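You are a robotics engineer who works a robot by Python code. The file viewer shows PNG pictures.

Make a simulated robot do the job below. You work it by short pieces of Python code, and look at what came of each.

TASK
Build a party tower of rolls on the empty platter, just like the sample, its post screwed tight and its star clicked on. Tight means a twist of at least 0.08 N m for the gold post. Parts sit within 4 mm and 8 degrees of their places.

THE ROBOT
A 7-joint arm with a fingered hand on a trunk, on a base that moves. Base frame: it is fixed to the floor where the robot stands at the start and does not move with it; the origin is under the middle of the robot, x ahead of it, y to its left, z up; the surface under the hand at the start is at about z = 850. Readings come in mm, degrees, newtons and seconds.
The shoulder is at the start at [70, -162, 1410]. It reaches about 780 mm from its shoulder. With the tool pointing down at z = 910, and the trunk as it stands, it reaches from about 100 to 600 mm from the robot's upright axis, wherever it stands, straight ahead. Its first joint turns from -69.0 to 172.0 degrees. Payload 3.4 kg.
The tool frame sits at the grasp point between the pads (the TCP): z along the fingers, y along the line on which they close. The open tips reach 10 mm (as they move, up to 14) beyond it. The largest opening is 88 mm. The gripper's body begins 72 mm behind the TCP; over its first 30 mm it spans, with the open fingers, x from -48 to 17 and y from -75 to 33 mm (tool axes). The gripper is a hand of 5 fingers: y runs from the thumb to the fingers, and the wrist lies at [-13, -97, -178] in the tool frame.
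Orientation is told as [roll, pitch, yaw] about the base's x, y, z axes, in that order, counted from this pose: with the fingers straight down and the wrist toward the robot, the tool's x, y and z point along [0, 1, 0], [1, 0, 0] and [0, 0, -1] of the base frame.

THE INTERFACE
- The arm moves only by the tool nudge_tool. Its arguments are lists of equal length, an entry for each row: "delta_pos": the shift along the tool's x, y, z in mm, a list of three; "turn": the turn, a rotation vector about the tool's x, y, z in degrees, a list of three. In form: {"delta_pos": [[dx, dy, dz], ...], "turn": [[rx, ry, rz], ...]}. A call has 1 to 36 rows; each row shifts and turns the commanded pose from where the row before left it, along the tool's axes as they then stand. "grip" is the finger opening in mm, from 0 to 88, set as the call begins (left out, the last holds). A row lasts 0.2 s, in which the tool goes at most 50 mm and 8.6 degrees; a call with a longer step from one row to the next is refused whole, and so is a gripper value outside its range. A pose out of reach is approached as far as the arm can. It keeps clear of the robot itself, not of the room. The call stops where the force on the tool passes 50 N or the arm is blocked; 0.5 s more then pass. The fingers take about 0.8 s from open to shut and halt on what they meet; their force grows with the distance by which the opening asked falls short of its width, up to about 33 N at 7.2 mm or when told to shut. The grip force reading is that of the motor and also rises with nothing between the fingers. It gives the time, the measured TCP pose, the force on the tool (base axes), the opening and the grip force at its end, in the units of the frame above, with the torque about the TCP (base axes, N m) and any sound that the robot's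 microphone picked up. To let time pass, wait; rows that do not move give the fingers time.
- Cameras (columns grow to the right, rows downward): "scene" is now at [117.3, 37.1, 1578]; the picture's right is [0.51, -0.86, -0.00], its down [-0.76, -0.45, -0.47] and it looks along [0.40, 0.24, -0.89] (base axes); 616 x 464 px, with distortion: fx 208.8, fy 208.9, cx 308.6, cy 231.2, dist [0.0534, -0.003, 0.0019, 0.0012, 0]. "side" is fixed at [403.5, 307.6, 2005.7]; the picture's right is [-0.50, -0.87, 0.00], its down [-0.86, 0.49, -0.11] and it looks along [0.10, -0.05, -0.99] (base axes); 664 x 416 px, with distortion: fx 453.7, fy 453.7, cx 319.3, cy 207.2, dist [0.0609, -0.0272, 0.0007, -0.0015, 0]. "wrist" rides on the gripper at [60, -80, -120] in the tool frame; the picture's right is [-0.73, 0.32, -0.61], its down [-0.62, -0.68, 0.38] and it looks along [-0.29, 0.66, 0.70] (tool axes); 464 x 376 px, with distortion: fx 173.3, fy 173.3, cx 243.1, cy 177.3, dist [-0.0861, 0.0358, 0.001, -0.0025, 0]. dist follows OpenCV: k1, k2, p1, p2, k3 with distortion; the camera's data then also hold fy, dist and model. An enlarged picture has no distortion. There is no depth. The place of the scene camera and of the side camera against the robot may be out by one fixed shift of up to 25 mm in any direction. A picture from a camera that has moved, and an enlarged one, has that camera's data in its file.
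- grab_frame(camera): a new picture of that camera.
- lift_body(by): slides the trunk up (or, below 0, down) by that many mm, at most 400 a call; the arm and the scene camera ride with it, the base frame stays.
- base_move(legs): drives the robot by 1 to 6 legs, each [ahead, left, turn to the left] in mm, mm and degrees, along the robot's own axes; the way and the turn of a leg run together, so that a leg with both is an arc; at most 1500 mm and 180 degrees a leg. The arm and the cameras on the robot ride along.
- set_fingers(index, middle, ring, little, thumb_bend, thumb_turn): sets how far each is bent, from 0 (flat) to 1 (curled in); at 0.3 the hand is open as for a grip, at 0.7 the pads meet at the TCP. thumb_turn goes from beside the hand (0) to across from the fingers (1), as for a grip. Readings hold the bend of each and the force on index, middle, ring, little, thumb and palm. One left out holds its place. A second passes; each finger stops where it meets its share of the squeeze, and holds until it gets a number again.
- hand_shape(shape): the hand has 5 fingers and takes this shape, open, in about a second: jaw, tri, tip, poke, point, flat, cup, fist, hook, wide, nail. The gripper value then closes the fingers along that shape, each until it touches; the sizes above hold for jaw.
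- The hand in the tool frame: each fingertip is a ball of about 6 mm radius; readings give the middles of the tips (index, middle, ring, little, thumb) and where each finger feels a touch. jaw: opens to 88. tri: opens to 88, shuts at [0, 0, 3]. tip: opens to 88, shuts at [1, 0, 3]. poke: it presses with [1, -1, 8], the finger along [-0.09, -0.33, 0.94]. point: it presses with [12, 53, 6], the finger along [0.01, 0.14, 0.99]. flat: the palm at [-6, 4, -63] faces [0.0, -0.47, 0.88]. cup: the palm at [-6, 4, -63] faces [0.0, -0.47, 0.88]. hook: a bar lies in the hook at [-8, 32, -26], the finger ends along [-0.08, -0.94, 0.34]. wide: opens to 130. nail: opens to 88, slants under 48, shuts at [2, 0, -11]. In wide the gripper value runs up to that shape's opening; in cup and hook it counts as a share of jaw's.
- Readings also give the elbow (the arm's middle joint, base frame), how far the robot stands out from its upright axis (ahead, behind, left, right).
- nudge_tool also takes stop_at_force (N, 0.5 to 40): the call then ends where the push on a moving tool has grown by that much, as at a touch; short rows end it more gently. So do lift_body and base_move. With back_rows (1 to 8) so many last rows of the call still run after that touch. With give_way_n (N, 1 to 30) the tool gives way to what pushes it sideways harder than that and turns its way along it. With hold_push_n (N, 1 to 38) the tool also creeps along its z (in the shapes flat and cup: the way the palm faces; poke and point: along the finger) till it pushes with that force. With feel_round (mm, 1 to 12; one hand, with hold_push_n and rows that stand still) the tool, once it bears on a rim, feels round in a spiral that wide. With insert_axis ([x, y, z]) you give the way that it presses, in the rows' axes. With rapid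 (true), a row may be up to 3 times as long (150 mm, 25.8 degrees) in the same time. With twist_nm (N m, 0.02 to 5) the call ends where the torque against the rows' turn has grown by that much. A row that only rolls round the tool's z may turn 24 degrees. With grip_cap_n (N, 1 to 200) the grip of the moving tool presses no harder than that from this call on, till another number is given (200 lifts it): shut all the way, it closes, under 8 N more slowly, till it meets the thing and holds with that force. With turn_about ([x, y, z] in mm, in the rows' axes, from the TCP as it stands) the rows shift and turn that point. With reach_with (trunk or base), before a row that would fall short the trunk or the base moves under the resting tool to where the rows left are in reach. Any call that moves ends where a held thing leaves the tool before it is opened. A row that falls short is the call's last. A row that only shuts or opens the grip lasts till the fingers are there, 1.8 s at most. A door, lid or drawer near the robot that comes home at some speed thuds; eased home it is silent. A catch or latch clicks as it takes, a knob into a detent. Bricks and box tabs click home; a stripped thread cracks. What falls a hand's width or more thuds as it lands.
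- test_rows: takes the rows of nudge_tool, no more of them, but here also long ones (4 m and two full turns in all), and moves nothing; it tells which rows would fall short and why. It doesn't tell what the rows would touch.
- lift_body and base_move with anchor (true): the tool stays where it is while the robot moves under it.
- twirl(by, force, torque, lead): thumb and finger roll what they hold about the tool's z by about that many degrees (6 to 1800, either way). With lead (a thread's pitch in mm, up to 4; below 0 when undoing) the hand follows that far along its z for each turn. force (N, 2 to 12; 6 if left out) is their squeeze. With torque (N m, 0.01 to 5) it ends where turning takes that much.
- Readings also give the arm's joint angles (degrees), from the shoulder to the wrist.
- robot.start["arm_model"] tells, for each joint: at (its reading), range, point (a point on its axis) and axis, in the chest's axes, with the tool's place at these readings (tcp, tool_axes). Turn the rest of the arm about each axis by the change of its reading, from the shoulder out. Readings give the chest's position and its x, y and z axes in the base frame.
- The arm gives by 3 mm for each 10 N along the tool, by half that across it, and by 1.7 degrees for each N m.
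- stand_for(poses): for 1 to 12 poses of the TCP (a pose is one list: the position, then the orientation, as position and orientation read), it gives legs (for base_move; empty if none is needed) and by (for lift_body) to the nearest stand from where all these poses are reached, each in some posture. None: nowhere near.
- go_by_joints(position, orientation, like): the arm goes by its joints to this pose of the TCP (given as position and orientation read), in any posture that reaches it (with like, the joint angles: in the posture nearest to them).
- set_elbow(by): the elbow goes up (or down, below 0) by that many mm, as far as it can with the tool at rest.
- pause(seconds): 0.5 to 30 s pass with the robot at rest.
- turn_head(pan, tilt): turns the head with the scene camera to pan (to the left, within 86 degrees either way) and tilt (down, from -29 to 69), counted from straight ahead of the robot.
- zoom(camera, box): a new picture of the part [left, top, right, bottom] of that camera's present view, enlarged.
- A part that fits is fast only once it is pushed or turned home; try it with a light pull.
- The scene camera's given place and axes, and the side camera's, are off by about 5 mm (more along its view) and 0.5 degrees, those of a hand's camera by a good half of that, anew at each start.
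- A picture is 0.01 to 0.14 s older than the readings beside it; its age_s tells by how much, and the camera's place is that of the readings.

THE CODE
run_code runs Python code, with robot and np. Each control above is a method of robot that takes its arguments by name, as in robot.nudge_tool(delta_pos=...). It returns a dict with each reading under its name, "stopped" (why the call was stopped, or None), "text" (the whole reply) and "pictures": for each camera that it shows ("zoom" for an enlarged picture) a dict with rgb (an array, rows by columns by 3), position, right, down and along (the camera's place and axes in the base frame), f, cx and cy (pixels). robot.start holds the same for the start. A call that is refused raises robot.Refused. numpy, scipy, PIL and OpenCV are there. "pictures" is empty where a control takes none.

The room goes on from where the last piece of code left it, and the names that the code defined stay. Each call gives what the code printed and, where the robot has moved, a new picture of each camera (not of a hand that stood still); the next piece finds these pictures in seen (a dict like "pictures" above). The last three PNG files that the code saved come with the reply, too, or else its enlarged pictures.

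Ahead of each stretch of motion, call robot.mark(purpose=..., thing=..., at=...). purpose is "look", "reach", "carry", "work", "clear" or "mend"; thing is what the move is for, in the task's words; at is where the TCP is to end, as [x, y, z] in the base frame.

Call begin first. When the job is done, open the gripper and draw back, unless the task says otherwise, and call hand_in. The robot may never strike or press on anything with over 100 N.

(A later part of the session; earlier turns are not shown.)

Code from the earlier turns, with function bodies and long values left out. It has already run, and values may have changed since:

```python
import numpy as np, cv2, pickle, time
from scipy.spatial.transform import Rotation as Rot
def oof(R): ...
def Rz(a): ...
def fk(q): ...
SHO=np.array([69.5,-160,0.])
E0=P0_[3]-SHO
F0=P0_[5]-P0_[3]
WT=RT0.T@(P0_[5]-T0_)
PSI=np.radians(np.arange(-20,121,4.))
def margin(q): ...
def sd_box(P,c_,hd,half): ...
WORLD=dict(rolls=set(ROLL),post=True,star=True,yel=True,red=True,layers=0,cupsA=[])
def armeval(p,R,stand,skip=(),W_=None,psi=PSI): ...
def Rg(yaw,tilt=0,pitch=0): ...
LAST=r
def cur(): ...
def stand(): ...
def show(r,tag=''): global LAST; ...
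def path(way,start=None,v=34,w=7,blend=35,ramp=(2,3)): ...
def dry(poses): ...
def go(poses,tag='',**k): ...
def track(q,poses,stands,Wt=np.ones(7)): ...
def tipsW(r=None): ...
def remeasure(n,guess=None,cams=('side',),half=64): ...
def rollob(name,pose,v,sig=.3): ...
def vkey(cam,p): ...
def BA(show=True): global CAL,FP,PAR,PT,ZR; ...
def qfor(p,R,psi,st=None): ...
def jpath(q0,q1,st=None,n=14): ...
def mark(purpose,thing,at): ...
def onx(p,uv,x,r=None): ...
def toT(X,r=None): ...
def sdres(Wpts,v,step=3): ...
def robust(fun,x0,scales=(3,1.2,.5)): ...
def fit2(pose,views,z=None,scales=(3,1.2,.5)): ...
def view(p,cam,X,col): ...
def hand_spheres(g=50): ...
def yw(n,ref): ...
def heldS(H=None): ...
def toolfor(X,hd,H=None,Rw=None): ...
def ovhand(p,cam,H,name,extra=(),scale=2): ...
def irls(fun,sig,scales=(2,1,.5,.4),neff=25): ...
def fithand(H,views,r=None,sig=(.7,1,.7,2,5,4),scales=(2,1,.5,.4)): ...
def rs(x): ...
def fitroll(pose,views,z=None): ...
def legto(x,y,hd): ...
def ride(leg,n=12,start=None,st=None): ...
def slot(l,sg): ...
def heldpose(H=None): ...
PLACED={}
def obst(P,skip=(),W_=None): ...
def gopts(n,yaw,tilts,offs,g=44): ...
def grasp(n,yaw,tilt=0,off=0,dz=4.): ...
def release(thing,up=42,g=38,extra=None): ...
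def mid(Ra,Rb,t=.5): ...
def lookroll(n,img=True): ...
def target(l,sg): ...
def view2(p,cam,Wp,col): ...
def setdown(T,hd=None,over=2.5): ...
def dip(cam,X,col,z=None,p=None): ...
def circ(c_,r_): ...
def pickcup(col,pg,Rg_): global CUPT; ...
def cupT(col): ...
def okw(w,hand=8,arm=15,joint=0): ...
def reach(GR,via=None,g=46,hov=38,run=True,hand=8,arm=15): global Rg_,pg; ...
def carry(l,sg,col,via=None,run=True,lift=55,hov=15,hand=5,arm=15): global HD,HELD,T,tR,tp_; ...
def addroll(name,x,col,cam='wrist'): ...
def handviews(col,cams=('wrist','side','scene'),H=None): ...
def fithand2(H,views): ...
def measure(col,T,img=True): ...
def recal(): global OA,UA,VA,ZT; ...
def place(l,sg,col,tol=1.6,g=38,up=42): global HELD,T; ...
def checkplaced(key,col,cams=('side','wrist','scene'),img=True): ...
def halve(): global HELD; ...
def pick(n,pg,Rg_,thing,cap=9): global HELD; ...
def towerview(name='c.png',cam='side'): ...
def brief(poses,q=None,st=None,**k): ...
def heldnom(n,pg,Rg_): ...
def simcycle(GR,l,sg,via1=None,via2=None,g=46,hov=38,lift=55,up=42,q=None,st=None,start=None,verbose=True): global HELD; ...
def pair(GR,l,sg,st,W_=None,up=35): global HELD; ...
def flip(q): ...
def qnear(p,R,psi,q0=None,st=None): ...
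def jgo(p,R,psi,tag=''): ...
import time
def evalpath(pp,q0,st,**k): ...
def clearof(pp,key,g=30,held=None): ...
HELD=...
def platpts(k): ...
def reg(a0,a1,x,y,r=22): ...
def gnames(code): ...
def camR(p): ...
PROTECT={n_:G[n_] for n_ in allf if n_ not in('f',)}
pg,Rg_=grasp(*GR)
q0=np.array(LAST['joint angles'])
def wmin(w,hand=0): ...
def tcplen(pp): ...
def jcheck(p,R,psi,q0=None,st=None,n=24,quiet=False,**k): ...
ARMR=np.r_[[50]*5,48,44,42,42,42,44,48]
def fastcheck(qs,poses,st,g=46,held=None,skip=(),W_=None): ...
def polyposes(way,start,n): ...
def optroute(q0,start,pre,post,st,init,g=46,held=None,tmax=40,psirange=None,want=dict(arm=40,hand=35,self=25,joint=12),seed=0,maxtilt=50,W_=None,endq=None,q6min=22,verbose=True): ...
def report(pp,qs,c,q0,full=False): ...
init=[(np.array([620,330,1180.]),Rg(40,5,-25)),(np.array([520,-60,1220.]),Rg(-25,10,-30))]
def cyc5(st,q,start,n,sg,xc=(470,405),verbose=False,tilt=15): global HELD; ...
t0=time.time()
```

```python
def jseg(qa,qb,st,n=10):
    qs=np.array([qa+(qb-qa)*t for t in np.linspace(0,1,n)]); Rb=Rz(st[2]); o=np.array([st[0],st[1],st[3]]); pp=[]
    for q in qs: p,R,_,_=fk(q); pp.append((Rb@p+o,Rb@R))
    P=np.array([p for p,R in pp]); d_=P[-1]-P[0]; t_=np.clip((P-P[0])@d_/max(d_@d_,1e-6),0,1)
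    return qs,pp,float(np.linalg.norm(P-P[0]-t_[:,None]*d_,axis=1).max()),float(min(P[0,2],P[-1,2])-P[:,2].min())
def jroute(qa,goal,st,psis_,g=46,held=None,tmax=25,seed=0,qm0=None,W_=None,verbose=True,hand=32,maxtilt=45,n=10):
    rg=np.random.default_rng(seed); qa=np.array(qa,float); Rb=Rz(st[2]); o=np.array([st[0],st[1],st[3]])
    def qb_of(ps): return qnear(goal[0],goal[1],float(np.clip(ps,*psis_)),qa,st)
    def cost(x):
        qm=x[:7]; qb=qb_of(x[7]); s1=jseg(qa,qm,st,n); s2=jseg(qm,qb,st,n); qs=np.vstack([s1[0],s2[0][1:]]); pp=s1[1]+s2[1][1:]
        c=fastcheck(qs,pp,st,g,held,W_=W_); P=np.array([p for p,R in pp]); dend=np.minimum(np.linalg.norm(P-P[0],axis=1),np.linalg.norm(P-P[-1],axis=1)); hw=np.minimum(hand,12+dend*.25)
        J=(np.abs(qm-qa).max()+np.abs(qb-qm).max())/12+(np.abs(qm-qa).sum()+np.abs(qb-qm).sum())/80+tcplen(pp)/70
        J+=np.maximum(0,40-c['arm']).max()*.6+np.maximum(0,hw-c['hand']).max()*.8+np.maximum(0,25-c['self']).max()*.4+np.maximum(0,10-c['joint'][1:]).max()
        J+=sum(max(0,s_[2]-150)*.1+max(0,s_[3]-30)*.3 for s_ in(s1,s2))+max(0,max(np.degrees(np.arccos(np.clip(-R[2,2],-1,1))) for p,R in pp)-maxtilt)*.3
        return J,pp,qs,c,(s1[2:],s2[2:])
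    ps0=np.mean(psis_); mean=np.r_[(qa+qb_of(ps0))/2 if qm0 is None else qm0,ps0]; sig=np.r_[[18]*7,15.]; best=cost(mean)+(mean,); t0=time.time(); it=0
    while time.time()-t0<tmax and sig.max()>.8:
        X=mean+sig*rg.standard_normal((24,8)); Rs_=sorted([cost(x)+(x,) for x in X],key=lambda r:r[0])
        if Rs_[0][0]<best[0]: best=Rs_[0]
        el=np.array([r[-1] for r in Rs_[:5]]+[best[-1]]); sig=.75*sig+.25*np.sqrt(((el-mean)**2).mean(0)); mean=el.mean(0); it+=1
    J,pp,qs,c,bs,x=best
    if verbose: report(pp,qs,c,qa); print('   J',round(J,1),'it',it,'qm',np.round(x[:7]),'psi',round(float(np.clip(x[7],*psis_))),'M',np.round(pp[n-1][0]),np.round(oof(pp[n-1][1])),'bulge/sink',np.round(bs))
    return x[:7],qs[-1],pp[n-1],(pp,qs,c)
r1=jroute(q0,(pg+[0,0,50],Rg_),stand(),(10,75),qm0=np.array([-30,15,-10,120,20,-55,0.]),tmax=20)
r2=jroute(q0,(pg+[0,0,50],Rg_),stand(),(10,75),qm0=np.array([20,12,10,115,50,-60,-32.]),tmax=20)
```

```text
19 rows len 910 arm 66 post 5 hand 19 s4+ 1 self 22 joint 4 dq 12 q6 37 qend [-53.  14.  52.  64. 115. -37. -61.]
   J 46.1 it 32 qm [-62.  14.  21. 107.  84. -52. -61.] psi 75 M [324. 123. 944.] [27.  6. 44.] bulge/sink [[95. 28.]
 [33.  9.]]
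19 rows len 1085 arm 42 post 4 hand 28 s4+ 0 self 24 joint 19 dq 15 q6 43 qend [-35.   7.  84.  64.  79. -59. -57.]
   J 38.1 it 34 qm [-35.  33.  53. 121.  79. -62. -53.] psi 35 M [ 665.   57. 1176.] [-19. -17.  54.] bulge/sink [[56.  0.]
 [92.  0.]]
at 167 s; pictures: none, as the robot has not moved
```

```python
def back5(st,q,n,sg,verbose=True,xc=(455,385)):
    pg,Rg_=grasp(n,yw(n,0),15,0); H=heldnom(n,pg,Rg_); T=slot(5,sg); tp_,tR=toolfor(T[:3],T[3],H)
    pp2=path([(pg+[0,0,60],Rg_),(np.array([xc[1],20,965.]),mid(Rg_,tR,.3)),(np.array([xc[0],300,1010.]),mid(Rg_,tR,.8)),(tp_+[-10,-15,55],tR),(tp_+[0,0,15],tR)],start=(pg,Rg_),v=44,w=7.6,blend=40)+[(tp_,tR),(tp_+[0,0,35],tR)]
    qs2=track(q,pp2,[st]*len(pp2)); c2=fastcheck(qs2,pp2,st,g=30,skip=(n,)); report(pp2,qs2,c2,q); return qs2[-1],pp2[-1]
for st in (stand(),(170,320,10,1448)):
  for n,sg in (('g4',-1),('g3',1)):
    pgx,Rgx=grasp(n,yw(n,0),15,0)
    for psi in (20,45,70,90):
        qg=qfor(pgx,Rgx,psi,st); print(np.round(st[:3]),n,psi,np.round(qg),end='\n      '); back5(st,qg,n,sg)
```

```text
[200. 301.  25.] g4 20 [-27.  13.  94.  44.  74. -60. -74.]
      24 rows len 868 arm 72 wallR 0 hand 8 s4- 22 self -132 joint -13 dq 16 q6 46 qend [ -5. -36.  -5.  96. -37. -54.  25.]
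[200. 301.  25.] g4 45 [-35.  14.  72.  44.  97. -50. -73.]
      24 rows len 868 arm 72 wallR 0 hand 8 s4- 22 self -128 joint -7 dq 16 q6 40 qend [ -4. -30. -12.  96. -35. -58.  32.]
[200. 301.  25.] g4 70 [-43.  19.  51.  44. 123. -40. -77.]
      24 rows len 868 arm 72 wallR 0 hand 8 s4- 22 self -127 joint -3 dq 17 q6 16 qend [ -3. -26. -15.  96. -34. -61.  36.]
[200. 301.  25.] g4 90 [-48.  24.  34.  44. 149. -35. -87.]
      24 rows len 868 arm 72 wallR 0 hand 8 s4- 22 self 16 joint -10 dq 16 q6 1 qend [   7.   -7.  -35.   96.  156.   73. -120.]
[200. 301.  25.] g3 20 [-24.  -0.  90.  65.  67. -75. -83.]
      22 rows len 801 arm 130 wallR 0 hand 10 s4- 20 self -118 joint -13 dq 14 q6 45 qend [  8. -36.   6.  87. -35. -53.  20.]
[200. 301.  25.] g3 45 [-36.   2.  69.  65.  87. -61. -79.]
      22 rows len 801 arm 130 wallR 0 hand 10 s4- 20 self -129 joint -7 dq 14 q6 48 qend [  8. -30.  -3.  87. -32. -57.  29.]
[200. 301.  25.] g3 70 [-47.   9.  48.  65. 108. -47. -82.]
      22 rows len 801 arm 130 wallR 0 hand 10 s4- 20 self -125 joint -3 dq 14 q6 35 qend [  8. -26.  -7.  87. -30. -59.  32.]
[200. 301.  25.] g3 90 [-54.  16.  32.  65. 131. -37. -90.]
      22 rows len 801 arm 130 wallR 0 hand 10 s4- 20 self -114 joint -6 dq 27 q6 13 qend [  8. -24. -10.  87. -29. -60.  35.]
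[170 320  10] g4 20 [-20.  19.  68.  51.  74. -53. -62.]
      24 rows len 868 arm 72 wallR 0 hand 8 s4- 22 self -112 joint -6 dq 15 q6 51 qend [  2. -29. -22.  85. -31. -58.  32.]
[170 320  10] g4 45 [-29.  24.  48.  51.  95. -42. -61.]
      24 rows len 868 arm 72 wallR 0 hand 8 s4- 22 self -109 joint -3 dq 15 q6 36 qend [  3. -26. -25.  85. -29. -60.  36.]
[170 320  10] g4 70 [-36.  32.  29.  51. 122. -30. -67.]
      24 rows len 868 arm 72 wallR 0 hand 8 s4- 22 self 17 joint -2 dq 15 q6 2 qend [  18.   -7.  -51.   85.  165.   70. -116.]
[170 320  10] g4 90 [-40.  40.  12.  51. 153. -24. -82.]
      24 rows len 868 arm 72 wallR 0 hand 8 s4- 22 self 15 joint -1 dq 15 q6 1 qend [  17.   -8.  -49.   85.  164.   70. -119.]
[170 320  10] g3 20 [-23.   8.  64.  70.  69. -66. -72.]
      22 rows len 801 arm 130 wallR 0 hand 10 s4- 20 self -99 joint -6 dq 13 q6 48 qend [ 14. -29. -16.  72. -28. -56.  32.]
[170 320  10] g3 45 [-34.  15.  45.  70.  87. -52. -69.]
      22 rows len 801 arm 130 wallR 0 hand 10 s4- 20 self -102 joint -3 dq 13 q6 50 qend [ 15. -26. -20.  72. -26. -57.  36.]
[170 320  10] g3 70 [-42.  26.  26.  70. 109. -36. -72.]
      22 rows len 801 arm 130 wallR 0 hand 10 s4- 20 self -74 joint 0 dq 23 q6 16 qend [ 16. -23. -23.  72. -24. -58.  39.]
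[170 320  10] g3 90 [-46.  36.  11.  70. 136. -26. -85.]
      22 rows len 801 arm 130 wallR 0 hand 10 s4- 20 self 8 joint -8 dq 13 q6 2 qend [  27.   -8.  -49.   72.  172.   64. -117.]
at 167 s; pictures: none, as the robot has not moved
```

```python
for seed,qm0 in ((1,[-50,15,15,110,60,-50,-40.]),(2,[-45,25,10,115,60,-55,-30.]),(3,[-55,10,40,115,80,-60,-60.])):
    r_=jroute(q0,(pg+[0,0,50],Rg_),stand(),(10,80),qm0=np.array(qm0),tmax=17,seed=seed); globals()['rt%d'%seed]=r_
```

```text
19 rows len 895 arm 44 post 6 hand 22 s4+ 1 self 19 joint 10 dq 12 q6 35 qend [-55.  16.  49.  64. 120. -35. -63.]
   J 38.7 it 26 qm [-56.  11.  26. 113.  70. -71. -65.] psi 79 M [336. 130. 958.] [23.  7. 64.] bulge/sink [[75. 27.]
 [39.  6.]]
19 rows len 892 arm 52 post 6 hand 19 s4+ 1 self 25 joint 9 dq 11 q6 34 qend [-55.  16.  48.  64. 121. -34. -63.]
   J 39.5 it 32 qm [-57.  16.  20. 115.  65. -64. -52.] psi 80 M [341. 136. 950.] [24. 12. 58.] bulge/sink [[77. 25.]
 [40. 10.]]
19 rows len 1157 arm 40 post 4 hand 28 s4+ 0 self 25 joint 16 dq 16 q6 41 qend [-50.  12.  58.  64. 107. -41. -59.]
   J 39.6 it 34 qm [-38.  43.  59. 116.  97. -60. -63.] psi 68 M [ 687.   51. 1244.] [-24. -22.  65.] bulge/sink [[81.  0.]
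 [80.  0.]]
at 167 s; pictures: none, as the robot has not moved
```

```python
qm=np.array([-55,14,24,115,66,-66,-58.]); qb=qnear(pg+[0,0,48],Rg_,76,q0)
for a,b in ((q0,qm),(qm,qb)):
    qs,pp,bu,si=jseg(a,b,stand(),24); c=fastcheck(qs,pp,stand(),46); report(pp,qs,c,a,True); print(bu,si)
```

```text
24 rows len 563 arm 38 post 15 hand 19 s4+ 2 self 23 joint 11 dq 5 q6 43 qend [-55.  14.  24. 115.  66. -66. -58.]
0 [ 600.  586. 1005.] [-15.   1.  95.] [ 47.  15. -81.  81.  35. -43.  -2.] 96 post 28 s4+ 55
1 [ 579.  585. 1000.] [-11.  -1.  95.] [ 42.  15. -77.  82.  36. -44.  -4.] 83 post 22 s4+ 55
2 [560. 582. 996.] [-7. -2. 94.] [ 38.  15. -72.  84.  38. -45.  -7.] 74 post 19 s4+ 55
3 [544. 578. 992.] [-4. -4. 93.] [ 34.  15. -68.  85.  39. -46.  -9.] 68 post 22 s4+ 56
4 [530. 572. 989.] [ 0. -5. 91.] [ 29.  15. -63.  87.  40. -47. -12.] 65 post 25 s4+ 56
5 [518. 565. 986.] [ 4. -6. 90.] [ 25.  15. -58.  88.  42. -48. -14.] 67 post 31 s4+ 56
6 [508. 556. 983.] [ 7. -7. 88.] [ 20.  15. -54.  90.  43. -49. -16.] 69 post 39 s4+ 57
7 [499. 545. 980.] [10. -8. 86.] [ 16.  15. -49.  91.  44. -50. -19.] 72 post 46 s4+ 57
8 [492. 532. 976.] [13. -8. 84.] [ 11.  15. -45.  93.  46. -51. -21.] 74 post 44 s4- 57
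9 [485. 517. 971.] [15. -8. 82.] [  7.  14. -40.  94.  47. -52. -24.] 76 post 44 s4- 58
10 [479. 500. 967.] [18. -9. 80.] [  3.  14. -36.  96.  48. -53. -26.] 74 post 47 s4- 58
11 [474. 481. 961.] [20. -8. 77.] [ -2.  14. -31.  97.  50. -54. -29.] 69 post 57 s4- 59
12 [468. 460. 956.] [22. -8. 75.] [ -6.  14. -26.  99.  51. -55. -31.] 61 post 62 post 60
13 [462. 437. 950.] [23. -7. 73.] [-11.  14. -22. 100.  52. -56. -34.] 47 post 49 post 56
14 [456. 412. 944.] [24. -6. 71.] [-15.  14. -17. 102.  54. -57. -36.] 39 post 40 post 50
15 [448. 385. 940.] [25. -5. 69.] [-20.  14. -13. 103.  55. -58. -38.] 38 post 39 post 45
16 [440. 357. 935.] [25. -4. 67.] [-24.  14.  -8. 105.  57. -59. -41.] 46 post 48 post 40
17 [432. 327. 932.] [25. -3. 65.] [-28.  14.  -3. 106.  58. -60. -43.] 62 post 61 table 36
18 [422. 295. 931.] [25. -1. 64.] [-33.  14.   1. 108.  59. -61. -46.] 84 post 58 table 32
19 [411. 263. 931.] [24.  1. 63.] [-37.  14.   6. 109.  61. -62. -48.] 91 sample 43 star 29
20 [400. 229. 933.] [23.  3. 62.] [-42.  14.  10. 111.  62. -63. -51.] 70 sample 44 star 27
21 [388. 195. 938.] [22.  5. 61.] [-46.  14.  15. 112.  63. -64. -53.] 56 sample 55 star 25
22 [375. 161. 945.] [21.  7. 60.] [-51.  14.  19. 114.  65. -65. -56.] 51 sample 53 sample 24
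23 [362. 128. 955.] [20.  9. 60.] [-55.  14.  24. 115.  66. -66. -58.] 59 sample 61 sample 23
73.3696025961849 24.249575140936827
24 rows len 317 arm 52 sample 3 hand 15 sample 12 self 23 joint 11 dq 2 q6 36 qend [-53.  15.  51.  63. 117. -36. -62.]
0 [362. 128. 955.] [20.  9. 60.] [-55.  14.  24. 115.  66. -66. -58.] 59 sample 61 sample 23
1 [365. 120. 951.] [20.  9. 57.] [-55.  14.  25. 113.  68. -65. -58.] 55 sample 54 g2 23
2 [369. 111. 947.] [20.  9. 54.] [-55.  14.  26. 111.  70. -63. -58.] 53 sample 48 g2 24
3 [372. 103. 943.] [21.  9. 51.] [-55.  14.  28. 108.  73. -62. -59.] 52 sample 43 g2 24
4 [376.  93. 940.] [21.  8. 47.] [-55.  14.  29. 106.  75. -61. -59.] 54 sample 38 g2 24
5 [379.  83. 937.] [21.  8. 44.] [-55.  14.  30. 104.  77. -60. -59.] 56 sample 36 g2 24
6 [383.  73. 934.] [21.  8. 40.] [-55.  14.  31. 102.  79. -58. -59.] 60 sample 37 g2 25
7 [386.  62. 931.] [21.  8. 37.] [-54.  14.  32.  99.  81. -57. -59.] 64 sample 29 sample 25
8 [389.  50. 929.] [21.  8. 33.] [-54.  14.  34.  97.  84. -56. -59.] 68 sample 21 sample 25
9 [392.  38. 927.] [21.  7. 30.] [-54.  14.  35.  95.  86. -54. -60.] 73 sample 19 sample 25
10 [395.  26. 925.] [20.  7. 26.] [-54.  14.  36.  93.  88. -53. -60.] 79 sample 22 sample 26
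11 [398.  12. 923.] [20.  7. 22.] [-54.  14.  37.  90.  90. -52. -60.] 85 sample 17 sample 26
12 [400.  -1. 922.] [20.  7. 18.] [-54.  14.  38.  88.  92. -50. -60.] 92 sample 15 sample 26
13 [401. -16. 920.] [19.  6. 14.] [-54.  15.  39.  86.  95. -49. -60.] 99 sample 17 sample 26
14 [402. -30. 919.] [19.  6. 10.] [-54.  15.  41.  84.  97. -48. -61.] 107 sample 19 sample 27
15 [402. -45. 919.] [18.  5.  6.] [-54.  15.  42.  81.  99. -47. -61.] 115 sample 23 sample 27
16 [402. -61. 919.] [18.  5.  2.] [-54.  15.  43.  79. 101. -45. -61.] 113 wallR 27 g3 27
17 [401. -77. 919.] [18.  4. -2.] [-54.  15.  44.  77. 103. -44. -61.] 106 wallR 26 g3 27
18 [399. -93. 919.] [17.  4. -6.] [-54.  15.  45.  75. 106. -43. -61.] 99 wallR 26 g3 27
19 [ 397. -109.  919.] [ 17.   3. -10.] [-53.  15.  47.  72. 108. -41. -61.] 93 wallR 26 g3 28
20 [ 393. -125.  920.] [ 16.   2. -14.] [-53.  15.  48.  70. 110. -40. -62.] 87 wallR 26 g4 28
21 [ 389. -142.  921.] [ 16.   2. -19.] [-53.  15.  49.  68. 112. -39. -62.] 81 wallR 27 g4 28
22 [ 383. -158.  923.] [ 15.   1. -23.] [-53.  15.  50.  66. 115. -37. -62.] 76 wallR 30 g4 28
23 [ 377. -175.  924.] [ 15.  -0. -27.] [-53.  15.  51.  63. 117. -36. -62.] 72 wallR 32 g4 28
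37.4548668769113 5.735794342149688
at 167 s; pictures: none, as the robot has not moved
```

```python
for seed,qm0 in ((1,[-56,14,24,120,66,-70,-62.]),(2,[-57,22,18,122,62,-66,-50.])):
    r_=jroute(q0,(pg+[0,0,60],Rg_),stand(),(30,84),qm0=np.array(qm0),tmax=27,seed=seed,n=17,hand=38); globals()['rt%d'%seed]=r_
    pp,qs,c=r_[3]; print([(round(h_),w_) for h_,w_ in zip(c['hand'],c['handw'])])
```

```text
33 rows len 889 arm 46 post 10 hand 21 s4+ 1 self 16 joint 9 dq 7 q6 41 qend [-51.  11.  60.  67. 104. -41. -56.]
   J 41.4 it 30 qm [-57.  10.  26. 119.  59. -72. -84.] psi 67 M [341. 103. 956.] [ 9. 10. 84.] bulge/sink [[74. 30.]
 [33. 11.]]
[(28, 's4+'), (21, 's4+'), (24, 's4+'), (32, 's4+'), (42, 's4+'), (53, 's4+'), (52, 's4-'), (55, 's4-'), (68, 's4-'), (58, 'post'), (48, 'post'), (54, 'post'), (55, 'table'), (55, 'table'), (57, 'table'), (52, 'g2'), (62, 'g2'), (51, 'g2'), (43, 'g2'), (39, 'g2'), (35, 'g2'), (34, 'g2'), (36, 'sample'), (36, 'sample'), (35, 'sample'), (34, 'sample'), (35, 'g3'), (35, 'g3'), (35, 'g3'), (36, 'g3'), (34, 'g4'), (38, 'g4'), (43, 'g4')]
33 rows len 900 arm 56 post 10 hand 20 s4+ 1 self 23 joint 8 dq 7 q6 32 qend [-58.  17.  46.  67. 124. -32. -63.]
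   J 42.3 it 31 qm [-58.  15.  20. 118.  68. -69. -84.] psi 84 M [330. 139. 960.] [12.  2. 85.] bulge/sink [[81. 28.]
 [39. 12.]]
[(28, 's4+'), (20, 's4+'), (21, 's4+'), (33, 's4+'), (50, 's4+'), (54, 's4-'), (58, 's4-'), (66, 's4-'), (78, 'table'), (64, 'post'), (58, 'post'), (61, 'table'), (59, 'table'), (60, 'table'), (66, 'table'), (72, 'g2'), (78, 'g2'), (70, 'g2'), (62, 'g2'), (50, 'g2'), (42, 'g2'), (37, 'g2'), (35, 'g2'), (37, 'g2'), (38, 'sample'), (32, 'sample'), (32, 'sample'), (32, 'g3'), (32, 'g3'), (34, 'g3'), (34, 'g4'), (37, 'g4'), (43, 'g4')]
at 167 s; pictures: none, as the robot has not moved
```

```python
def jpose(q,st=None):
    st=st or stand(); p,R,_,_=fk(q); return Rz(st[2])@p+[st[0],st[1],st[3]],Rz(st[2])@R
def jto(q,tag='',pose=None):
    p,R=pose or jpose(q)
    return show(robot.go_by_joints(position=[float(v) for v in p],orientation=[float(v) for v in oof(R)],like=[float(v) for v in q]),tag)
def jshow(a,b,g=46,held=None,n=24,st=None,skip=()):
    st=st or stand(); qs,pp,bu,si=jseg(np.array(a,float),np.array(b,float),st,n); c=fastcheck(qs,pp,st,g,held,skip); report(pp,qs,c,np.array(a,float)); print('    bulge',round(bu),'sink',round(si),'end',np.round(pp[-1][0]),np.round(oof(pp[-1][1])),[(round(h_),w_) for h_,w_ in zip(c['hand'],c['handw'])][::2]); return c
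qm=np.array([-57,13,22,118.5,63,-70,-84.]); qb=qnear(pg+[0,0,60],Rg_,72,qm)
c1=jshow(q0,qm,36); c2=jshow(qm,qb,36)
if c1['hand'].min()>17 and c2['hand'].min()>28 and c1['arm'].min()>40:
    mark('reach','green roll',pg); r=jto(qm,'corridor')
```

```text
24 rows len 571 arm 51 post 15 hand 17 s4+ 2 self 21 joint 9 dq 5 q6 43 qend [-57.  13.  22. 118.  63. -70. -84.]
    bulge 77 sink 27 end [343. 129. 957.] [ 9.  5. 86.] [(26, 's4+'), (17, 's4+'), (27, 's4+'), (47, 's4+'), (54, 's4-'), (59, 's4-'), (73, 'post'), (54, 'post'), (60, 'post'), (59, 'table'), (63, 'table'), (62, 'g2')]
24 rows len 319 arm 63 sample 4 hand 28 sample 13 self 21 joint 9 dq 2 q6 38 qend [-53.  13.  56.  67. 110. -38. -57.]
    bulge 38 sink 12 end [ 377. -175.  936.] [ 15.  -0. -27.] [(70, 'g2'), (55, 'g2'), (42, 'g2'), (36, 'g2'), (35, 'g2'), (29, 'sample'), (29, 'sample'), (29, 'sample'), (32, 'g3'), (33, 'g3'), (33, 'g4'), (38, 'g4')]
at 167 s; pictures: none, as the robot has not moved
```

```python
qm=rt1[0].copy(); qb=qnear(pg+[0,0,60],Rg_,67,qm)
c1=jshow(q0,qm,36); c2=jshow(qm,qb,36)
if c1['hand'].min()>17 and c2['hand'].min()>28 and c1['arm'].min()>40:
    mark('reach','green roll',pg); r=jto(qm,'corridor'); print(np.round(qm,1),r['text'][:300])
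```

```text
24 rows len 598 arm 47 post 15 hand 18 s4+ 2 self 16 joint 9 dq 5 q6 43 qend [-57.  10.  26. 119.  59. -72. -84.]
    bulge 74 sink 30 end [341. 103. 956.] [ 9. 10. 84.] [(26, 's4+'), (18, 's4+'), (28, 's4+'), (44, 's4+'), (53, 's4-'), (55, 's4-'), (71, 'post'), (49, 'post'), (57, 'post'), (55, 'table'), (57, 'table'), (56, 'g2')]
24 rows len 291 arm 70 sample 3 hand 33 g4 20 self 16 joint 9 dq 2 q6 41 qend [-51.  11.  59.  67. 105. -41. -56.]
    bulge 33 sink 11 end [ 377. -175.  936.] [ 15.  -0. -27.] [(62, 'g2'), (49, 'g2'), (40, 'g2'), (35, 'g2'), (35, 'g2'), (36, 'sample'), (35, 'g3'), (34, 'g3'), (34, 'g3'), (35, 'g3'), (33, 'g4'), (38, 'g4')]
corridor t 171.7 p [341.4, 103.3, 954.2] o [8.7, 10.3, 84.3] F [0.2, 0.2, -0.3] gap 34.9 gf 0.0 ff [0.0, 0.0, 0.0, 0.0, 0.0, 0.1] | q [-58.7, 12.6, 23.8, 119.2, 59.1, -69.3, -82.0] psi 64.0 stand [ 198.6  299.1   25.  1448.9]  
[-57.5  10.4  26.  118.7  59.  -72.1 -84.3] clock: 171.7
position: [341.4, 103.3, 954.2]
orientation: [8.7, 10.3, 84.3]
contact_force: [0.2, 0.2, -0.3]
torque: [0.0, 0.04, 0.0]
finger_gap: 34.9
gripper_force: 0.0
shape: tri
bend: [0.53, 0.53, 0.95, 0.96, 0.54, 1.0]
finger forces: [0.0, 0.0, 0.0, 0.0, 0.0, 0.1]
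fingertips: [[7.9, 24.2, 2.4], [
at 172 s; pictures: scene, wrist, side
```

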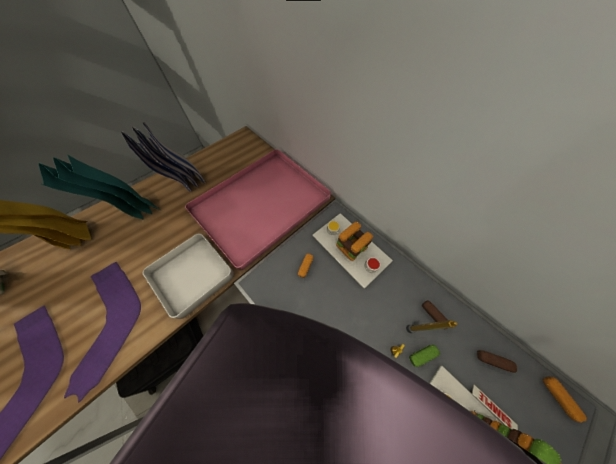

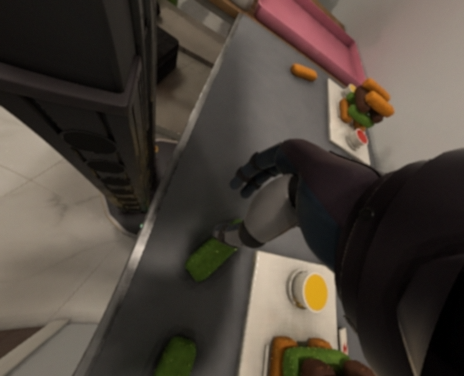

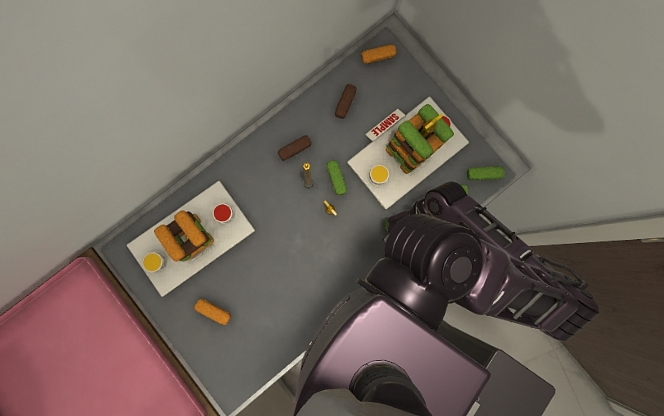

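```python
sv=dict(PLACED)
for k_,l_,s_ in (('s4-',4,-1),('s4+',4,1)):
    PLACED[k_]=slot(l_,s_); checkplaced(k_,'o',cams=('side','scene'),img=False)
PLACED.update(sv)
q0=np.array(LAST['joint angles']); p0,Rc=cur()
pp=path([(np.array([368,-40,955.]),mid(Rc,Rg_,.6)),(pg+[0,0,70],Rg_),(pg+[0,0,38],Rg_)],v=44,w=7.6,blend=45)
qs=track(q0,pp,[stand()]*len(pp)); report(pp,qs,fastcheck(qs,pp,stand()),q0)
qb=qnear(pg+[0,0,55],Rg_,67,q0); c2=jshow(q0,qb,36)
```

```text
placed s4- side [0.8  1.76 0.07 1.67] 0.54 220
  placed s4- scene [1.48 1.4  0.11 1.86] 0.77 190
  placed s4+ side [ 0.48  0.24  0.04 -0.21] 0.94 205
  placed s4+ scene [ 1.13 -0.13  0.02 -0.23] 0.97 182
18 rows len 297 arm 72 wallR 16 hand 23 g4 17 self 9 joint 6 dq 6 q6 44 qend [-45.  11.  64.  60. 100. -45. -60.]
24 rows len 294 arm 71 sample 4 hand 30 g4 20 self 20 joint 7 dq 2 q6 41 qend [-50.  12.  59.  66. 105. -41. -57.]
    bulge 35 sink 8 end [ 377. -175.  931.] [ 15.  -0. -27.] [(64, 'g2'), (49, 'g2'), (41, 'g2'), (35, 'g2'), (35, 'g2'), (34, 'sample'), (34, 'g3'), (32, 'g3'), (32, 'g3'), (32, 'g3'), (30, 'g4'), (34, 'g4')]
at 172 s; pictures: 650_zoom.png, 652_zoom.png, 654_zoom.png
```

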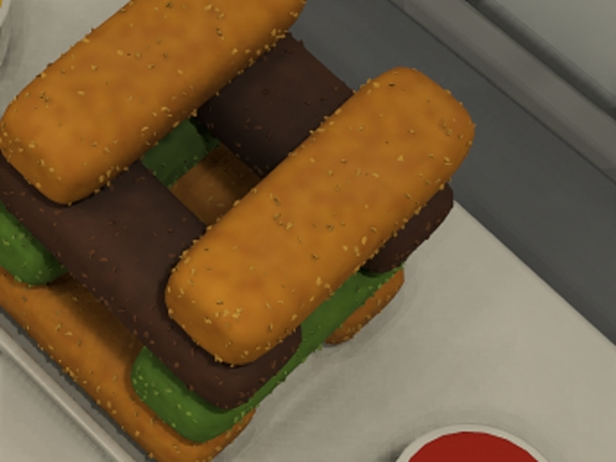

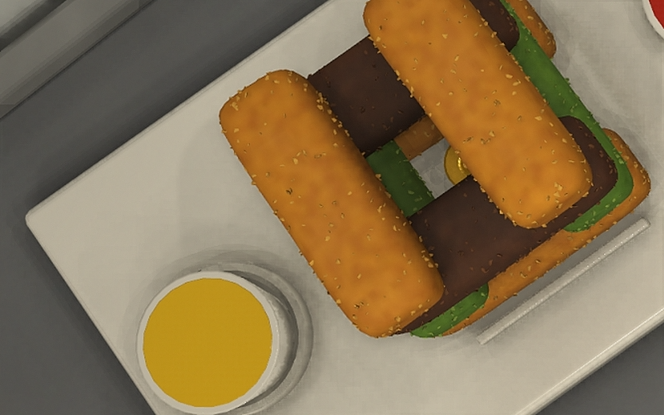

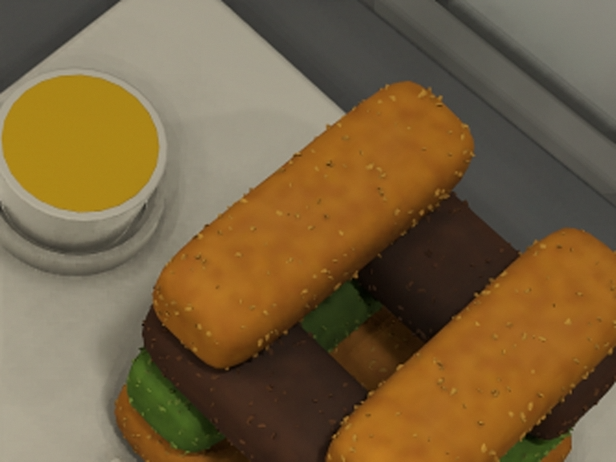

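```python
print(clearof(pp,'sample',46))
if dry(pp+[(pg,Rg_)]):
    mark('reach','green roll',pg); r=go(pp,'hover',grip=46); o=lookroll('g4')
```

```text
54.0
every row is in reach
hover t 175.7 p [378.0, -174.9, 915.0] o [15.1, 0.3, -26.9] F [-0.1, 0.0, 0.2] gap 44.3 gf 0.1 ff [0.1, 0.0, 0.0, 0.1, 0.0, 0.0] | q [-45.9, 11.4, 62.9, 61.6, 101.1, -44.2, -59.4] psi 60.0 stand [ 198.8  298.7   25.  1448.2]  
   extra {"joints allow a turn about the tool's z of": [10.0, -30.0]}
   g4 side [0.06 0.15 0.19] 0.85
   g4 wrist [ 0.68 -0.2  -0.04] 0.62
at 176 s; pictures: scene, wrist, side, a.png, b.png
```

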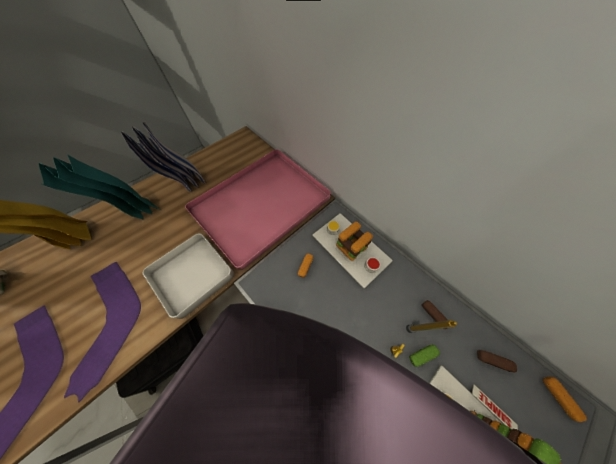

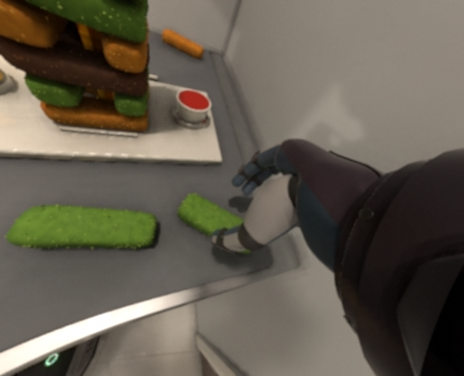

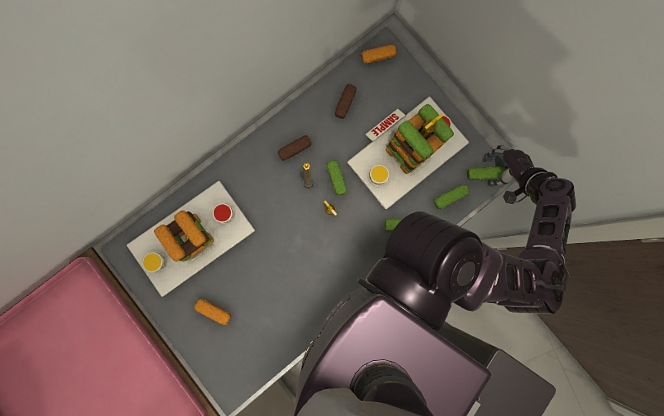

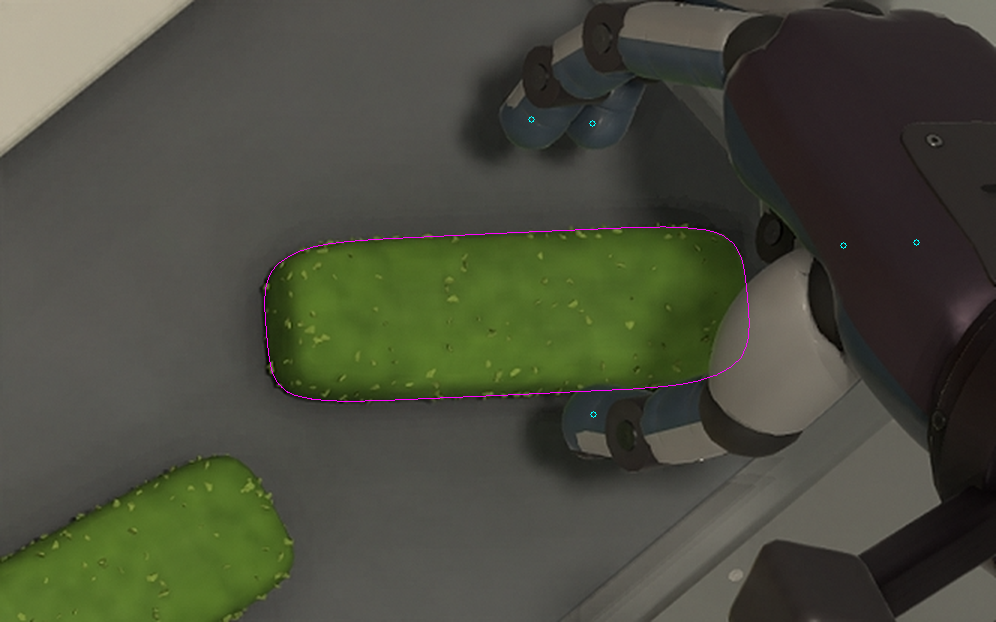

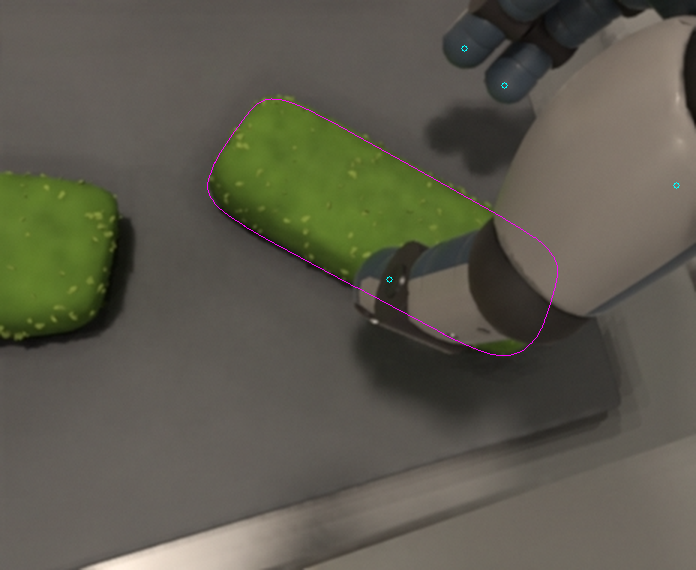

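```python
ok=pick('g4',pg,Rg_,'green roll'); print(ok)
if ok:
    T=slot(5,-1); tp_,tR=toolfor(T[:3],T[3]); p0,Rc=cur(); q0=np.array(LAST['joint angles']); print(np.round(tp_),oof(tR),HELD[0])
    for ym in (40,60,85):
      for xm in (330,365):
        for y2,x2 in ((ym,440),(ym-25,440)):
            pp=path([(p0+[0,0,55],Rc),(np.array([365,-50,965.]),Rg(-27*.5+ym*.5,12)),(np.array([xm,105,975.]),Rg(ym,10,8)),(np.array([x2,360,1010.]),Rg(y2,15)),(tp_+[-15,-20,55],mid(Rg(y2,15),tR,.9)),(tp_+[0,0,35],tR),(tp_+[0,0,15],tR)],v=44,w=7.8,blend=40)
            qs=track(q0,pp,[stand()]*len(pp)); print(ym,xm,y2,end=': '); report(pp[1:],qs[1:],fastcheck(qs[1:],pp[1:],stand(),30,heldS()),q0)
```

```text
down t 177.7 p [375.8, -174.9, 875.2] o [15.1, -0.3, -27.3] F [0.2, 0.1, -0.1] gap 44.3 gf 0.0 ff [0.1, 0.0, 0.0, 0.0, 0.0, 0.0] | q [-38.4, 14.4, 65.7, 45.9, 104.2, -46.4, -72.9] psi 51.0 stand [ 199.2  298.6   25.  1448.2]  
   extra {"joints allow a turn about the tool's z of": [20.0, -10.0]}
   g4 side [-0.04  0.31 -0.31] 0.81
   g4 wrist [-0.65 -0.86 -0.02] 0.65
close t 179.8 p [375.6, -174.7, 875.1] o [15.0, -0.3, -27.3] F [-0.6, 0.5, 1.0] gap 26.2 gf 8.9 ff [3.5, 4.7, 0.1, 0.0, 8.5, 0.0] | q [-38.4, 14.4, 65.6, 46.0, 104.2, -46.3, -72.8] psi 51.0 stand [ 198.9  298.6   25.  1448.2]  
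   extra {'mean force': [0.25, -0.02, -0.1], 'touch': [[6.8, 15.1, 2.7], [-6.7, 14.8, 2.4], None, None, [-0.1, -15.9, 2.4]], "joints allow a turn about the tool's z of": [20.0, -10.0]}
   g4 side [-1.74  1.44 -0.72] 0.75
   g4 wrist [-2.11  0.24 -0.1 ] 0.64
True
[580. 551. 987.] [15.   -0.3   6.12] [ 0.3  -0.81  3.53]
40 330 40: 24 rows len 826 arm 75 wallR 0 hand 11 s4- 23 self -105 joint -3 dq 16 q6 45 qend [ -2. -26. -13.  92. -35. -56.  38.]
40 330 15: 24 rows len 826 arm 75 wallR 0 hand 11 s4- 23 self -124 joint -5 dq 16 q6 45 qend [ -3. -28. -11.  92. -35. -55.  35.]
40 365 40: 23 rows len 810 arm 75 wallR 0 hand 11 s4- 22 self -100 joint -3 dq 17 q6 45 qend [ -2. -26. -14.  92. -34. -56.  38.]
40 365 15: 23 rows len 810 arm 75 wallR 0 hand 11 s4- 22 self -122 joint -5 dq 17 q6 45 qend [ -3. -27. -12.  92. -35. -55.  36.]
60 330 60: 27 rows len 826 arm 74 wallR 0 hand 11 s4- 26 self -71 joint -2 dq 17 q6 45 qend [ -2. -25. -15.  92. -34. -57.  39.]
60 330 35: 26 rows len 826 arm 74 wallR 0 hand 11 s4- 25 self -108 joint -3 dq 16 q6 45 qend [ -2. -26. -13.  92. -35. -56.  37.]
60 365 60: 27 rows len 813 arm 74 wallR 0 hand 11 s4- 26 self -64 joint -2 dq 16 q6 45 qend [ -2. -24. -15.  92. -34. -57.  39.]
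60 365 35: 26 rows len 813 arm 74 wallR 0 hand 11 s4- 25 self -103 joint -3 dq 16 q6 45 qend [ -2. -26. -13.  92. -35. -56.  38.]
85 330 85: 33 rows len 829 arm 73 wallR 0 hand 11 s4- 32 self -12 joint 0 dq 16 q6 45 qend [ -2. -23. -16.  92. -34. -58.  41.]
85 330 60: 30 rows len 828 arm 73 wallR 0 hand 11 s4- 29 self -66 joint -2 dq 16 q6 45 qend [ -2. -25. -15.  92. -34. -57.  39.]
85 365 85: 33 rows len 815 arm 67 sstar 14 hand 11 s4- 32 self -11 joint 0 dq 16 q6 45 qend [ -2. -23. -16.  92. -34. -58.  41.]
85 365 60: 30 rows len 814 arm 67 sstar 14 hand 11 s4- 29 self -60 joint -1 dq 16 q6 45 qend [ -2. -24. -15.  92. -34. -57.  39.]
at 180 s; pictures: scene, wrist, side, 666_zoom.png, 669_zoom.png, 671_zoom.png
```

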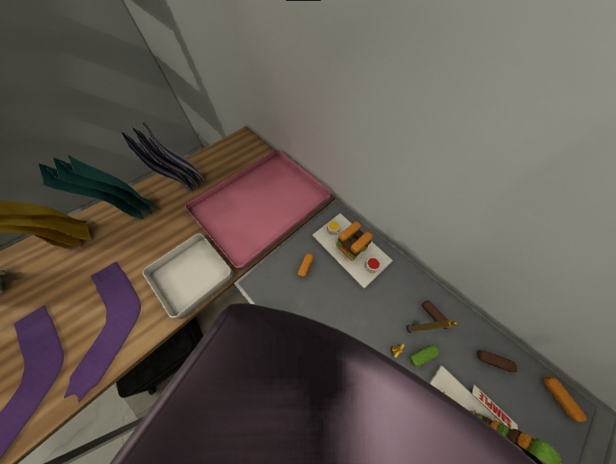

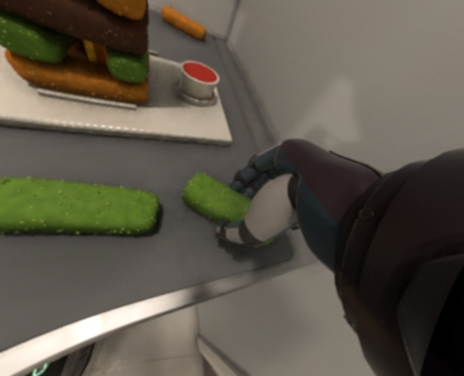

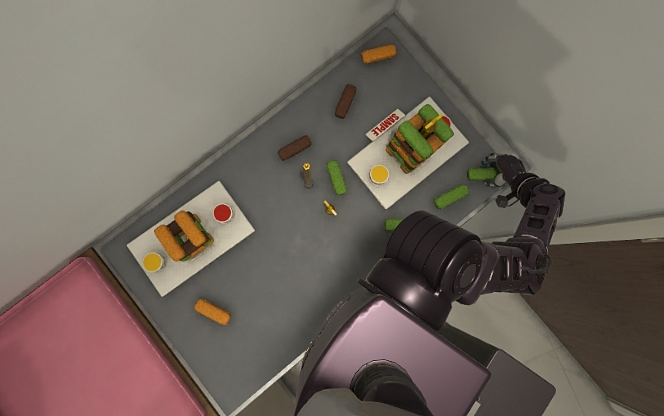

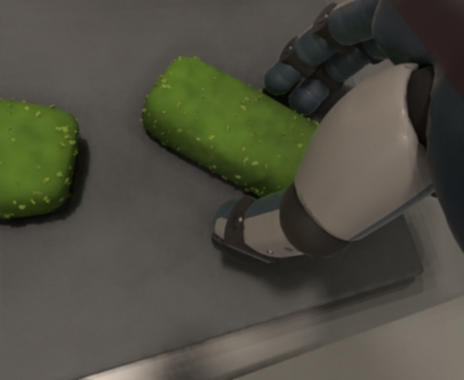

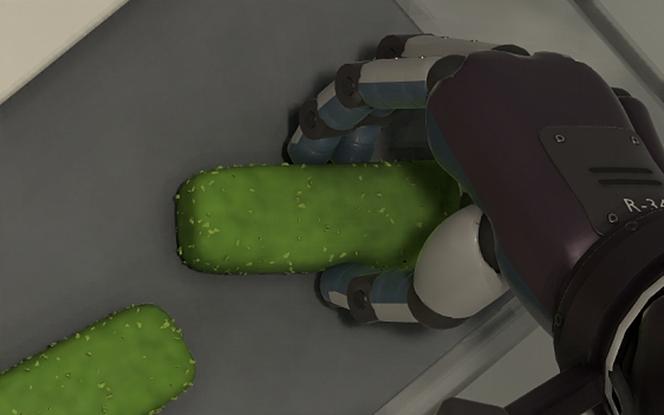

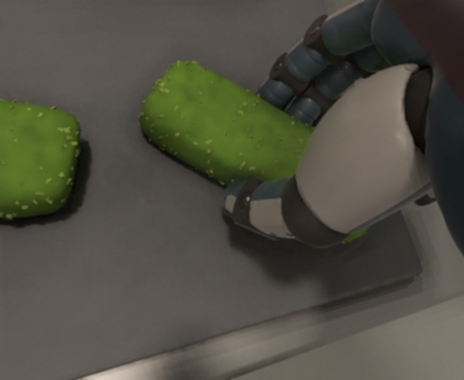

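```python
def hybrid(start,q0,goal,psis_,hovs,pre,mbox,yawr,held=None,g=30,tmax=40,seed=0,hand=28,st=None,via=None):
    st=st or stand(); rg=np.random.default_rng(seed); out=[]; t0=time.time()
    while time.time()-t0<tmax:
        M=np.array([rg.uniform(*b) for b in mbox]); RM=Rg(rg.uniform(*yawr),rg.uniform(0,25),rg.uniform(-10,15))
        pp=path(pre+(via(M,RM) if via else [])+[(M,RM)],start=start,v=44,w=7.8,blend=40); qs=track(q0,pp,[st]*len(pp)); c=fastcheck(qs[3:],pp[3:],st,g,held)
        s1=min(c['hand'].min()+2,c['arm'].min()-10,c['self'].min()+15,c['joint'].min()*3+8)
        if s1<15: continue
        for psi in psis_:
            for hv in hovs:
                qb=qnear(goal[0]+[0,0,hv],goal[1],psi,qs[-1],st); q2,p2,bu,si=jseg(qs[-1],qb,st,16); c2=fastcheck(q2,p2,st,g,held); P=np.array([p for p,R in p2])
                hw=np.minimum(hand,hv-6+np.linalg.norm(P-P[-1],axis=1)*.15)
                s2=min((c2['hand']-hw).min()+hand,c2['arm'].min()-10,c2['self'].min()+15,c2['joint'].min()*3+8,hand+(35-si),hand+(170-bu))
                J=max(0,hand-min(s1,s2))*.6+len(pp)*.2+np.abs(qb-qs[-1]).max()/25+(tcplen(pp)+tcplen(p2))/200+hv/50
                out.append((round(J,2),round(s1),round(s2),len(pp),psi,hv,M,RM,qs[-1],qb,pp))
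    out.sort(key=lambda o:o[0])
    for o in out[:6]: print(o[:6],np.round(o[6]),np.round(oof(o[7])),np.round(o[8]),np.round(o[9]))
    return out
out=hybrid((p0,Rc),q0,(tp_,tR),(20,40,60),(20,40),[(p0+[0,0,55],Rc)],((300,400),(60,200),(965,1040)),(20,90),held=heldS(),via=lambda M,RM:[(np.array([365,-50,965.]),mid(Rc,RM,.5))])
```

```text
(np.float64(19.33), 20, 20, 18, 20, 20) [ 361.  162. 1006.] [ 20. -10.  85.] [-54.  23.  21. 117.  85. -77. -79.] [  12.   -0.  -44.   93.  160.   73. -109.]
(np.float64(19.97), 24, 19, 18, 20, 20) [ 367.  140. 1012.] [ 4. -6. 83.] [-59.   9.  32. 124.  78. -74. -91.] [  12.   -0.  -44.   93.  160.   73. -109.]
(np.float64(20.76), 25, 17, 17, 20, 20) [359. 135. 966.] [10. -7. 75.] [-55.   7.  31. 112.  80. -72. -93.] [  12.   -0.  -44.   93.  160.   73. -109.]
(np.float64(20.88), 16, 14, 10, 60, 20) [364.  98. 968.] [20. 13. 21.] [-60.   1.  35. 117.  65. -56. -36.] [ 35.  13. -77.  93.  -2. -79. 102.]
(np.float64(21.41), 23, 14, 13, 60, 20) [ 394.  137. 1034.] [19.  9. 44.] [-59.  11.  33. 133.  65. -68. -35.] [ 35.  13. -77.  93.  -2. -79. 102.]
(np.float64(21.73), 19, 14, 14, 60, 20) [ 389.  180. 1005.] [18.  8. 46.] [-54.   6.  24. 131.  55. -67. -38.] [ 35.  13. -77.  93.  -2. -79. 102.]
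at 180 s; pictures: none, as the robot has not moved
```

```python
for dz in (0,20,40):
    ev=armeval(tp_+[0,0,dz],tR,stand())
    print(dz,[(round(np.degrees(PSI[i])),round(ev['q'][i][5]),round(ev['sc'][i])) for i in range(0,len(PSI),3)])
print(np.round(ev['q'][::3]))
```

```text
0 [(-20, -55, -6), (-8, -60, 7), (4, -64, 18), (16, -68, 28), (28, -71, 36), (40, -74, 43), (52, -75, 48), (64, -76, 51), (76, -75, 52), (88, -74, 50), (100, -72, 46), (112, -70, 41)]
20 [(-20, -59, -8), (-8, -64, 6), (4, -68, 17), (16, -72, 28), (28, -75, 37), (40, -77, 44), (52, -79, 49), (64, -79, 52), (76, -79, 53), (88, -77, 52), (100, -75, 48), (112, -72, 42)]
40 [(-20, -63, -9), (-8, -68, 6), (4, -72, 17), (16, -76, 28), (28, -79, 37), (40, -81, 44), (52, -82, 50), (64, -83, 54), (76, -82, 55), (88, -80, 53), (100, -77, 49), (112, -74, 44)]
[[  -2.  -24.  -18.   96.  -33.  -63.   39.]
 [   2.  -16.  -25.   96.  -30.  -68.   48.]
 [   6.   -9.  -33.   96.  -26.  -72.   57.]
 [  11.   -2.  -41.   96.  -21.  -76.   66.]
 [  17.    3.  -50.   96.  -16.  -79.   75.]
 [  23.    8.  -60.   96.  -10.  -81.   85.]
 [  31.   12.  -70.   96.   -4.  -82.   94.]
 [  39.   14.  -80.   96.    2.  -83.  104.]
 [  48.   15.  -91.   96.    8.  -82.  114.]
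 [  56.   14. -102.   96.   13.  -80.  123.]
 [  64.   11. -112.   96.   19.  -77.  133.]
 [  72.    7. -122.   96.   24.  -74.  142.]]
at 180 s; pictures: none, as the robot has not moved
```

```python
def qnear(p,R,psi,q0=None,st=None,allowflip=False):
    a=qfor(p,R,psi,st)
    if not allowflip: return a
    q0=np.array(LAST['joint angles'] if q0 is None else q0); c=[x for x in (a,flip(a)) if margin(x).min()>-3] or [a]
    return min(c,key=lambda x:np.abs(x-q0).sum())
PROTECT['qnear']=qnear
out=hybrid((p0,Rc),q0,(tp_,tR),(12,22),(20,35),[(p0+[0,0,55],Rc)],((320,420),(80,220),(975,1060)),(20,80),held=heldS(),via=lambda M,RM:[(np.array([365,-50,965.]),mid(Rc,RM,.5))],tmax=50)
```

```text
(np.float64(21.51), 17, 12, 15, 22, 35) [ 388.  198. 1024.] [13. 12. 51.] [-53.   6.  19. 140.  42. -74. -31.] [ 13.   1. -46.  95. -19. -77.  71.]
(np.float64(21.62), 18, 12, 15, 22, 35) [400. 209. 998.] [11. 13. 52.] [-48.   4.  15. 135.  36. -74. -33.] [ 13.   1. -46.  95. -19. -77.  71.]
(np.float64(22.14), 18, 13, 17, 22, 35) [ 419.  209. 1000.] [ 2. 13. 69.] [-45.   8.  12. 136.  33. -76. -47.] [ 13.   1. -46.  95. -19. -77.  71.]
(np.float64(22.3), 18, 10, 14, 22, 35) [ 409.  200. 1020.] [18.  8. 43.] [-51.   5.  23. 135.  50. -70. -29.] [ 13.   1. -46.  95. -19. -77.  71.]
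(np.float64(22.79), 18, 11, 17, 12, 35) [ 419.  209. 1000.] [ 2. 13. 69.] [-45.   8.  12. 136.  33. -76. -47.] [  9.  -4. -39.  95. -23. -74.  63.]
(np.float64(23.63), 16, 11, 17, 22, 35) [ 411.  185. 1017.] [ 0.  7. 71.] [-52.   5.  22. 138.  46. -73. -60.] [ 13.   1. -46.  95. -19. -77.  71.]
at 180 s; pictures: none, as the robot has not moved
```

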